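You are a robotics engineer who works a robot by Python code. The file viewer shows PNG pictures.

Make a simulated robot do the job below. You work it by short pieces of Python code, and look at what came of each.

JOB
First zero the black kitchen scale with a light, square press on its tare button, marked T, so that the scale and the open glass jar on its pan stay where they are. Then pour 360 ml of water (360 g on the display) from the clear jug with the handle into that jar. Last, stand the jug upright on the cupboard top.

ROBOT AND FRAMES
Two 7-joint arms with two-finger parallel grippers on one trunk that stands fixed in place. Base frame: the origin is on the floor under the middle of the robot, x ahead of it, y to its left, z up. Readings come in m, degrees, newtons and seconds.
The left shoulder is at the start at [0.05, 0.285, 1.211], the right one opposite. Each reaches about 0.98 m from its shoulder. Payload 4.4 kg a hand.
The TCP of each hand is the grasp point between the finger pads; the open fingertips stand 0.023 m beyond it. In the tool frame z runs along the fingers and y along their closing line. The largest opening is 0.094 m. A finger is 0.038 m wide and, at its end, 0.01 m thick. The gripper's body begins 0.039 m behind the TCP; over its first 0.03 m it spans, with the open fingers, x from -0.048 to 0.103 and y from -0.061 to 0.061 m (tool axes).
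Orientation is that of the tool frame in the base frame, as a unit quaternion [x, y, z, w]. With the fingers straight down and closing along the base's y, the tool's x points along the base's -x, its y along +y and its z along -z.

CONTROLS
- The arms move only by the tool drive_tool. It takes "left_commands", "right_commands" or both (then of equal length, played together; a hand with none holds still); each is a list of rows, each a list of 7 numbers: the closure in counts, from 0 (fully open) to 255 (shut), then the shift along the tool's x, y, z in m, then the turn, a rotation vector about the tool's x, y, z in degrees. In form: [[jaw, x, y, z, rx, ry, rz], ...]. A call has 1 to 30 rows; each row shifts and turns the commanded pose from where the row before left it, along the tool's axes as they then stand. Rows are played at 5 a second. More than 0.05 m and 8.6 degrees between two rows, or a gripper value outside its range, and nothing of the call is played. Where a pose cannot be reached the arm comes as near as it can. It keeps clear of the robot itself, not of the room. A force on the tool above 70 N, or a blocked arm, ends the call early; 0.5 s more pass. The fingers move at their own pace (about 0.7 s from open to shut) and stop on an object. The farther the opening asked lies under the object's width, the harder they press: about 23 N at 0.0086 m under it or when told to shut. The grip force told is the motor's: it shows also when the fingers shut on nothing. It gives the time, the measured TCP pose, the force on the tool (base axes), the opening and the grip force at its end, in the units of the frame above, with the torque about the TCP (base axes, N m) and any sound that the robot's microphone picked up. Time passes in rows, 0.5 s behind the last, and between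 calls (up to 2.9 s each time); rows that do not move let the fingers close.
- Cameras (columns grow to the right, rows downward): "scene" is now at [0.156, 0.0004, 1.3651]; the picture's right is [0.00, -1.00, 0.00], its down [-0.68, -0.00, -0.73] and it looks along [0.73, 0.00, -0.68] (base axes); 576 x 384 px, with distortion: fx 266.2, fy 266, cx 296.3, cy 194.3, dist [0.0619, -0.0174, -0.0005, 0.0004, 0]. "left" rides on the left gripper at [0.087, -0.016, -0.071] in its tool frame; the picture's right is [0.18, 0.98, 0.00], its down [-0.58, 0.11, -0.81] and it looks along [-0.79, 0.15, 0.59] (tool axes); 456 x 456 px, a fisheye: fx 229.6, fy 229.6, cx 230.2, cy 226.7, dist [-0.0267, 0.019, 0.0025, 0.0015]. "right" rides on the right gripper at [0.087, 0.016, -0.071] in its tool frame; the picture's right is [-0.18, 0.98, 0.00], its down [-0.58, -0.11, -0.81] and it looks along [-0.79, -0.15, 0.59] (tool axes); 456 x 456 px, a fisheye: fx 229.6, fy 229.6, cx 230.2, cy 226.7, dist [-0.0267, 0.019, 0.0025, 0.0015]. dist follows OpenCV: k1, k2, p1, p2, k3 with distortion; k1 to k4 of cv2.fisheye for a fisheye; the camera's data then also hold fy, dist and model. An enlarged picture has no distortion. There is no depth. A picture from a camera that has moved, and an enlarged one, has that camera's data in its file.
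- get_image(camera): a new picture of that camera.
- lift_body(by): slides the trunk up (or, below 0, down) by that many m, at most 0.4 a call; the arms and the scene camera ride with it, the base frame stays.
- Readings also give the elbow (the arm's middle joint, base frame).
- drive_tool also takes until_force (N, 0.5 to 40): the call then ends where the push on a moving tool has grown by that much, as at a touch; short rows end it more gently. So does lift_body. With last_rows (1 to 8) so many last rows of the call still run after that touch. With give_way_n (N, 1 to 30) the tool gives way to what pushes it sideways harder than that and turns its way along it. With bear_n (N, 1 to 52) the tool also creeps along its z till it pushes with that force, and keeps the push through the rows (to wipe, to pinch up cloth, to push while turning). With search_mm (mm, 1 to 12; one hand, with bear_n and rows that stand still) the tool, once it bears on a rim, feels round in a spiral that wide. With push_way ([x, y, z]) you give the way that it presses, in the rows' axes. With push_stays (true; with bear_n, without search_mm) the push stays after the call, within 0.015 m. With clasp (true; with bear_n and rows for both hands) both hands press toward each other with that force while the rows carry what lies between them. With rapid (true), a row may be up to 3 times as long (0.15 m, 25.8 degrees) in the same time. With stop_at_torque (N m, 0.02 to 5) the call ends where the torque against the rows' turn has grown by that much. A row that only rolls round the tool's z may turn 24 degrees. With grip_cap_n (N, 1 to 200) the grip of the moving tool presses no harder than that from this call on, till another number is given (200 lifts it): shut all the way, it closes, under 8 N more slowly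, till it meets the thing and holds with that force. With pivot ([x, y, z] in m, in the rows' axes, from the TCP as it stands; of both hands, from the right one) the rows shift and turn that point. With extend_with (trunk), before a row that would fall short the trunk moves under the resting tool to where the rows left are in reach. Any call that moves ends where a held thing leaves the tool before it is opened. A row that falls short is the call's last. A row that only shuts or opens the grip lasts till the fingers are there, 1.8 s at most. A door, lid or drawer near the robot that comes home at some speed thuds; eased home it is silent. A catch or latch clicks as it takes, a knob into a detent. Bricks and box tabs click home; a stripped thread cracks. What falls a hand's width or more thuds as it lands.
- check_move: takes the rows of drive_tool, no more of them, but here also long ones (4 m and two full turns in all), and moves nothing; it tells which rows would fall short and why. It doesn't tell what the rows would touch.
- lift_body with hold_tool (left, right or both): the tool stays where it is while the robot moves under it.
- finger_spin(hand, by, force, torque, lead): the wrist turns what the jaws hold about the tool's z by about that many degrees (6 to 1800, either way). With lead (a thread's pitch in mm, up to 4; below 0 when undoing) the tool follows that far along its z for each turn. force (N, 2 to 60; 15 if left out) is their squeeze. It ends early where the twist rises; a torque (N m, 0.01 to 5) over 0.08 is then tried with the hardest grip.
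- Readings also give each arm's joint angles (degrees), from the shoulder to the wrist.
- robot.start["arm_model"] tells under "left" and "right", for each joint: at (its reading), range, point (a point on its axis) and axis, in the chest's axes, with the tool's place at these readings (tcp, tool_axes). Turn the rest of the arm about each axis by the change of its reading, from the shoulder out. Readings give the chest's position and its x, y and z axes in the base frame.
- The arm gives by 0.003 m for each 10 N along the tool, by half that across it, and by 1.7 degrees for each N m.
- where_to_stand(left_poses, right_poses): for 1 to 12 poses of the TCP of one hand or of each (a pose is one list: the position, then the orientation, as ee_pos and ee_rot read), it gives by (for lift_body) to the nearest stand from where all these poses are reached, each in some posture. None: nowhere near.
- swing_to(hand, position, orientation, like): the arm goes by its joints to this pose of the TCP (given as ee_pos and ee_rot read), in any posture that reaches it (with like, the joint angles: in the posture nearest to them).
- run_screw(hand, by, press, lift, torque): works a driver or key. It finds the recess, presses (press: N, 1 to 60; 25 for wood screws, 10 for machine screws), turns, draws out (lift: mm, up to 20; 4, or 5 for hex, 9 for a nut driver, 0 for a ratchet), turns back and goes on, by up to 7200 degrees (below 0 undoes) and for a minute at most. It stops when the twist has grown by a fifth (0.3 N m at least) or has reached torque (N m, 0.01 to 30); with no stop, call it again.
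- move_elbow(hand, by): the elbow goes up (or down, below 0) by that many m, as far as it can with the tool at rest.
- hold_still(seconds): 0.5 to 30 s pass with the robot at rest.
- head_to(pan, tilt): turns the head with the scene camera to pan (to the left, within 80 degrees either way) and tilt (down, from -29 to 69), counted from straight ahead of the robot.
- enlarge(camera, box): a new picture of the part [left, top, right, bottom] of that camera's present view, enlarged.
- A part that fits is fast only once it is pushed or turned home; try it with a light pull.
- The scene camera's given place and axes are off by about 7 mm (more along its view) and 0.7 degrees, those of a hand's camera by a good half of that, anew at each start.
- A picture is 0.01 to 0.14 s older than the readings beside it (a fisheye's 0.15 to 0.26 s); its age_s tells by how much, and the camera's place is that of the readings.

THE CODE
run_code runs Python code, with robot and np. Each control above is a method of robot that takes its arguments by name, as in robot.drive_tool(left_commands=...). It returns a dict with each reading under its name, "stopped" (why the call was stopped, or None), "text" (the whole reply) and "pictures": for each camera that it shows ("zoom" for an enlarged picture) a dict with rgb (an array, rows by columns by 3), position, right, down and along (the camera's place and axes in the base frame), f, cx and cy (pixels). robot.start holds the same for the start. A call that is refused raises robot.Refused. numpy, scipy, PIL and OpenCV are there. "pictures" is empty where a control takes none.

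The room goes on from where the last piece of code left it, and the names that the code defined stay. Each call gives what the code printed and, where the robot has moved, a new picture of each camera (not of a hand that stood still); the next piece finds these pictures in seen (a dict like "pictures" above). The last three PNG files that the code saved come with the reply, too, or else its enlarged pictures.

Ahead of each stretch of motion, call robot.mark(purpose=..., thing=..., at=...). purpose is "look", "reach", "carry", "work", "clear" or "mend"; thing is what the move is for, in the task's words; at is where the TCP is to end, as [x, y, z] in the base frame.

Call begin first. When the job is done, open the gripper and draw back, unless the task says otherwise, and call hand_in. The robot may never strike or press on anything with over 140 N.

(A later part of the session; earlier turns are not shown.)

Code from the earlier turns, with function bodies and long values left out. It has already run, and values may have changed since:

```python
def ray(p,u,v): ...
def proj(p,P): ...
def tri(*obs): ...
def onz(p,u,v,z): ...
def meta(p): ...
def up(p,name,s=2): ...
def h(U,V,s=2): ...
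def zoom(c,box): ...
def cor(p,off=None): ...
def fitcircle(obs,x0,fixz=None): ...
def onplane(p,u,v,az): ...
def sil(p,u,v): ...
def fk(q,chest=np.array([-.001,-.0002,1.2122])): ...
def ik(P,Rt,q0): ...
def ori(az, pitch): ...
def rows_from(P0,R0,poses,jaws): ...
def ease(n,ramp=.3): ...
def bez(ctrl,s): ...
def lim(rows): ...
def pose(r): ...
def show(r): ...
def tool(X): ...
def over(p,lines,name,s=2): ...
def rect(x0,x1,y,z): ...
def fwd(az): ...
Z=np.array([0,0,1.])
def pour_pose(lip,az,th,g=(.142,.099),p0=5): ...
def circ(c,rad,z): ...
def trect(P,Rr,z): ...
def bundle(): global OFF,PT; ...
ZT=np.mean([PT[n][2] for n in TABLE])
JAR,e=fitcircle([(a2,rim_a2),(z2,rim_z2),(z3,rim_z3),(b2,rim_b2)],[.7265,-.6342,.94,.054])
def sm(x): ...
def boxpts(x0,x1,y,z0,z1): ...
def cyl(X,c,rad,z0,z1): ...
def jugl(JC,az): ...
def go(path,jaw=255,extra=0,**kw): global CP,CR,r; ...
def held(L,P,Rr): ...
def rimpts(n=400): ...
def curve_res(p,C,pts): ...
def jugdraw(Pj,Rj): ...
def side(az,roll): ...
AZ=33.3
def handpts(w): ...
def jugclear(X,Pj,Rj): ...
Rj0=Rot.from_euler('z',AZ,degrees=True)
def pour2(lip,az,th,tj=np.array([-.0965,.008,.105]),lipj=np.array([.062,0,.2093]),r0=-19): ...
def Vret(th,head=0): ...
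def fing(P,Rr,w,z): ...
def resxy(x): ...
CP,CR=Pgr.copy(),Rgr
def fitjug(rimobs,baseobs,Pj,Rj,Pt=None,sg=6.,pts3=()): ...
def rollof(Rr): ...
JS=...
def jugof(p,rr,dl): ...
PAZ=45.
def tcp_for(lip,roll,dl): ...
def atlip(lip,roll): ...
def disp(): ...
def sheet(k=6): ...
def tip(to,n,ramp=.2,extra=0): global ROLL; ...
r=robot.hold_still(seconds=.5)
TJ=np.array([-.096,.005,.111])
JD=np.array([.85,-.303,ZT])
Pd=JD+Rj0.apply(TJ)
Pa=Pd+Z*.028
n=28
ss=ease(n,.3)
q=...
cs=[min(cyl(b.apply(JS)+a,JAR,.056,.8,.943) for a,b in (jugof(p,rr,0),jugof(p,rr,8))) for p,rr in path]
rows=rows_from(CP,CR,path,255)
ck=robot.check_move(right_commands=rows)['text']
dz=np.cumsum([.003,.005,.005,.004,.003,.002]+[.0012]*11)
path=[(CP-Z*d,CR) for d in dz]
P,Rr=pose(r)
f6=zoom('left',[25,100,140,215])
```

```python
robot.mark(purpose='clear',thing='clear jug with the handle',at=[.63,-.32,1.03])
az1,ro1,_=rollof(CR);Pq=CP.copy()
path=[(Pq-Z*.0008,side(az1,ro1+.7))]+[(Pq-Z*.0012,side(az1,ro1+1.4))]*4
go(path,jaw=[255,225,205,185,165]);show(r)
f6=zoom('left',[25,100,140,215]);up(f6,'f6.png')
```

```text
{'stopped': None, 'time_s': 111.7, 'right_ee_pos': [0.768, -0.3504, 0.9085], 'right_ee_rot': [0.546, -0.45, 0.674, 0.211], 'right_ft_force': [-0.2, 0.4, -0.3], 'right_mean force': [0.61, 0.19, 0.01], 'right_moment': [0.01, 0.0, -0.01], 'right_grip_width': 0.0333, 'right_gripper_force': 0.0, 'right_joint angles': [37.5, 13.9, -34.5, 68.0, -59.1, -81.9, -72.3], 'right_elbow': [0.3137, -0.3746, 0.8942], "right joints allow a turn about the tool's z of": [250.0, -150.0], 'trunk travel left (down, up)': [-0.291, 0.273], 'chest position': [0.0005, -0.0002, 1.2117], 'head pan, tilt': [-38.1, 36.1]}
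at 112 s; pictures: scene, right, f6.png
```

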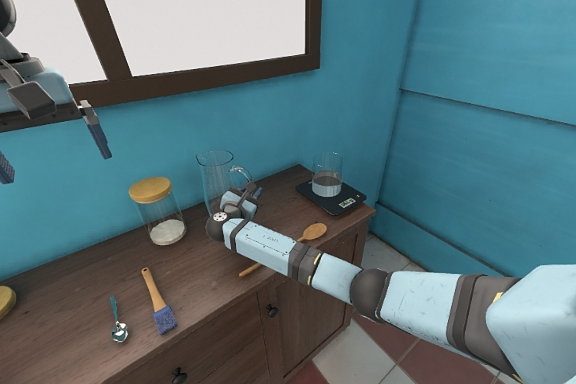

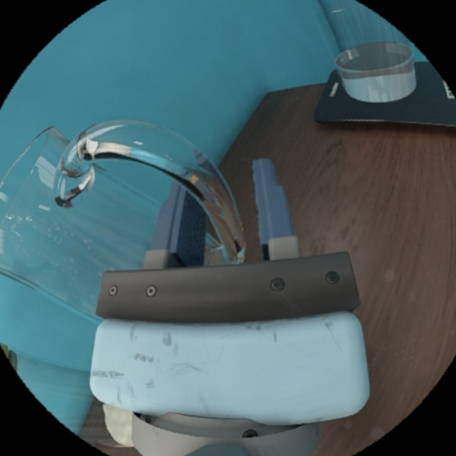

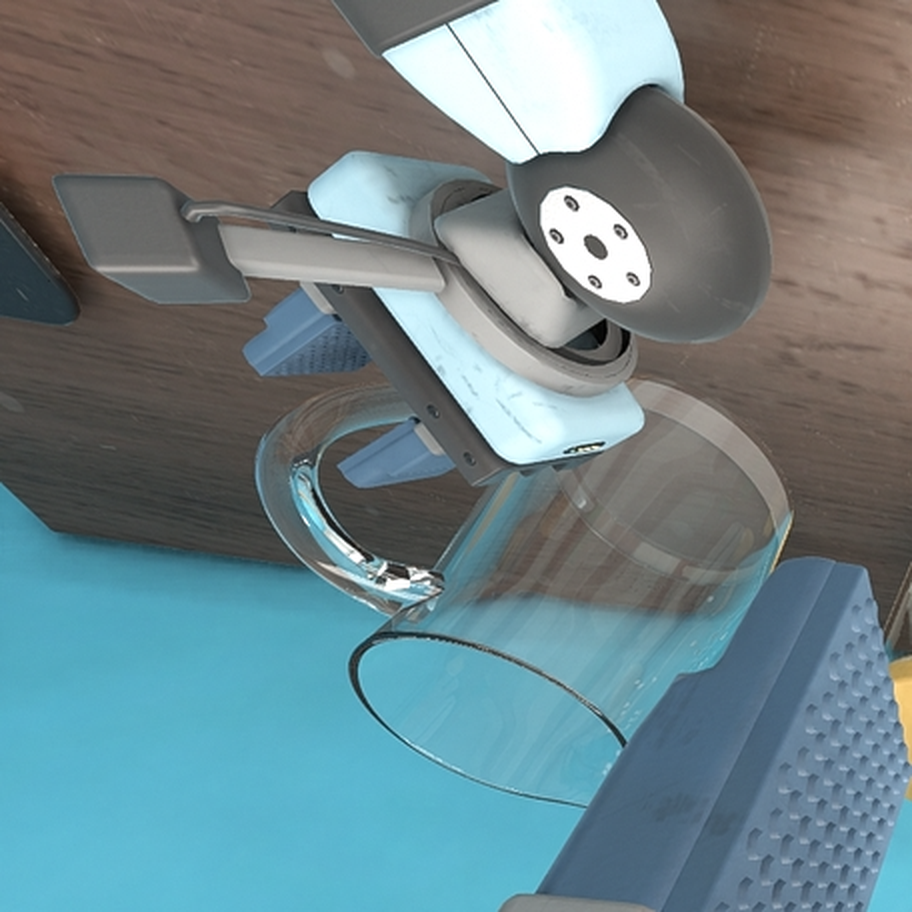

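```python
zt=CR.apply([0,0,1]);Pend=np.array([.59,-.32,1.0])
path=[(bez([CP,CP-zt*.06,CP-zt*.09,Pend],s),CR) for s in ease(13,.45)]
jaws=[165]*8+[100,40,0,0,0]
Pj,Rj=JD+[.001,.002,0],Rj0
cl_=[jugclear(rr.apply(handpts(.094*(1-j/255)))+p,Pj,Rj) for (p,rr),j in zip(path,jaws)];print(np.array(cl_).T)
ck=robot.check_move(right_commands=rows_from(CP,CR,path,jaws))['text'];print(ck,lim(rows_from(CP,CR,path,jaws)))
if np.min(cl_)>.002 and 'every row' in ck:
    robot.mark(purpose='clear',thing='clear jug with the handle',at=Pend.tolist())
    go(path,jaw=jaws);show(r)
    m1=zoom('scene',[280,145,385,220]);up(m1,'m1.png')
    m2=zoom('scene',[110,125,380,300]);up(m2,'m2.png')
    m3=zoom('left',[10,20,200,230]);up(m3,'m3.png')
```

```text
[[0.0074 0.0091 0.0091 0.0125 0.0209 0.0342 0.0519 0.0742 0.0917 0.1105
  0.1277 0.1433 0.1489]
 [0.0077 0.0081 0.0074 0.0119 0.023  0.0355 0.0484 0.0605 0.0723 0.0855
  0.1011 0.1156 0.1212]]
every row is in reach (13, np.float64(0.0314), np.float64(0.0))
{'stopped': None, 'time_s': 114.7, 'right_ee_pos': [0.5896, -0.3221, 0.9996], 'right_ee_rot': [0.546, -0.45, 0.674, 0.212], 'right_ft_force': [0.0, 0.9, 0.4], 'right_moment': [-0.01, -0.01, 0.0], 'right_grip_width': 0.0934, 'right_gripper_force': 0.0, 'right_joint angles': [22.6, 21.4, -34.1, 109.2, -60.9, -98.2, -92.0], 'right_elbow': [0.2187, -0.4264, 0.8537], "right joints allow a turn about the tool's z of": [190.0, -90.0], 'trunk travel left (down, up)': [-0.291, 0.273], 'chest position': [-0.0007, -0.0013, 1.2119], 'head pan, tilt': [-38.1, 36.1]}
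at 115 s; pictures: scene, right, m1.png, m2.png, m3.png
```

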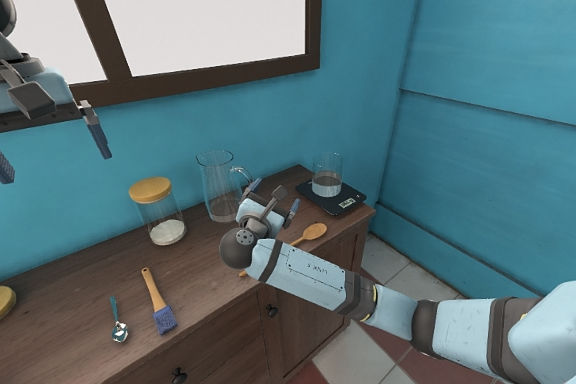

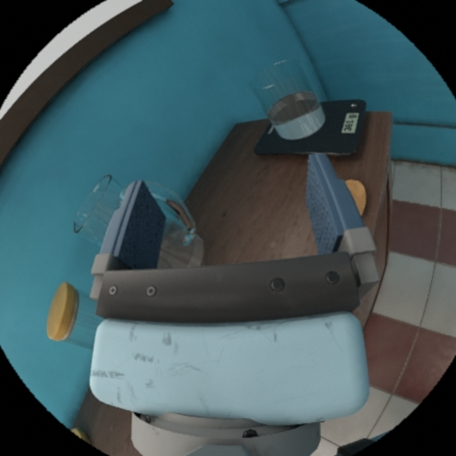

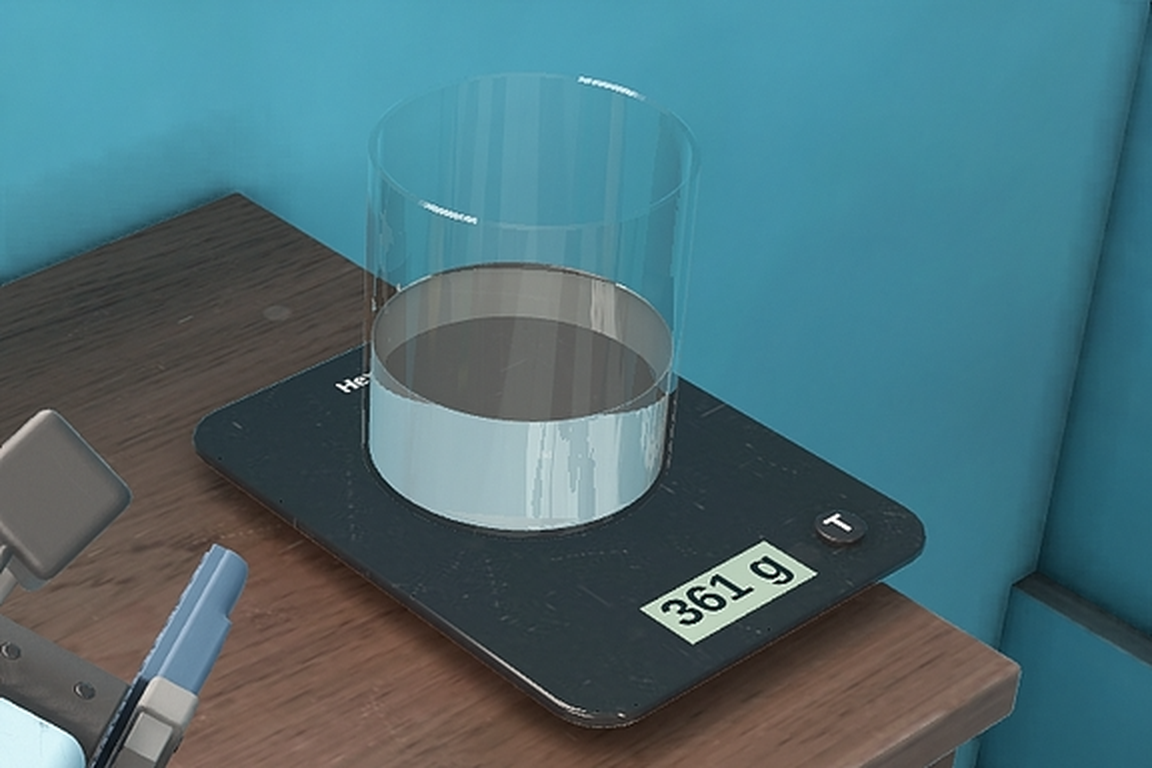

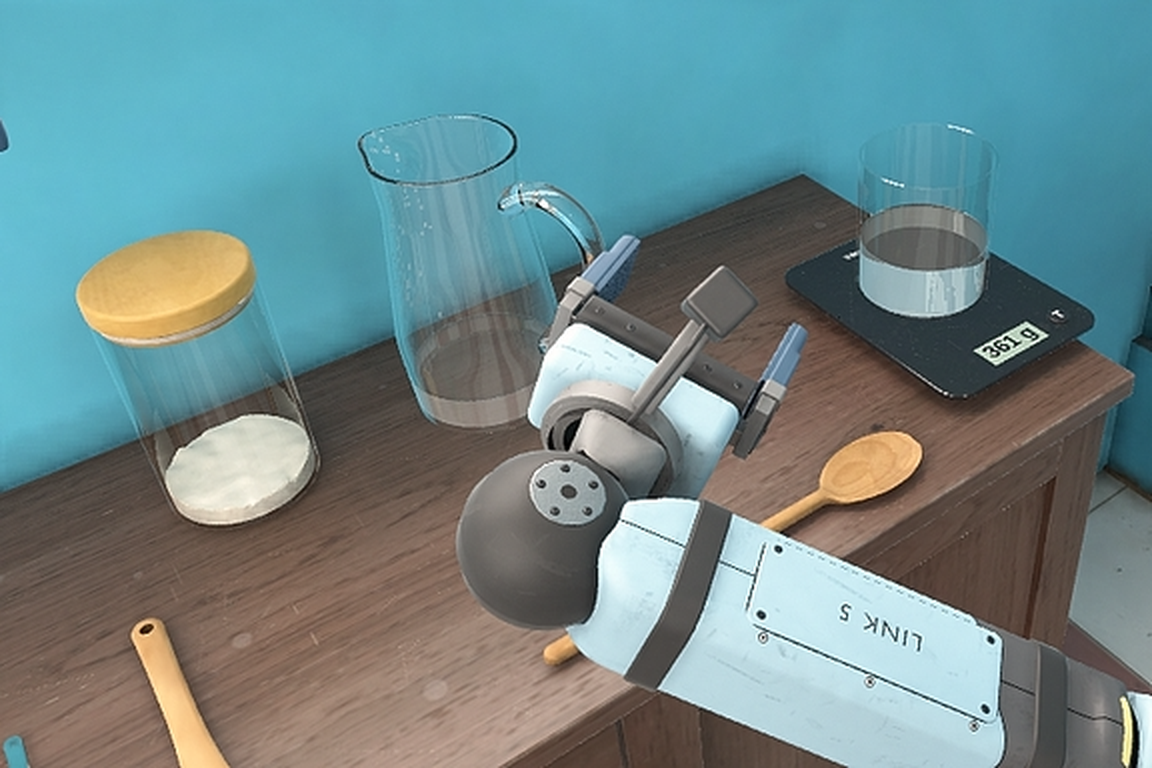

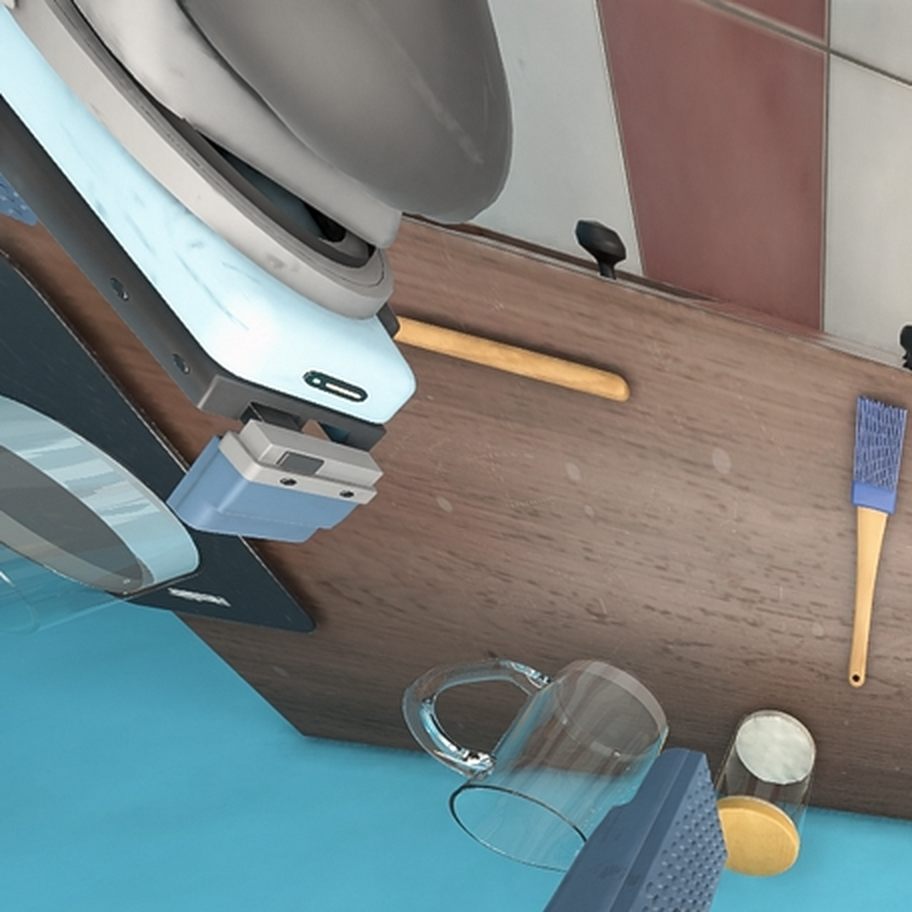

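Request:
hand_in()

```text
Handed in.
```

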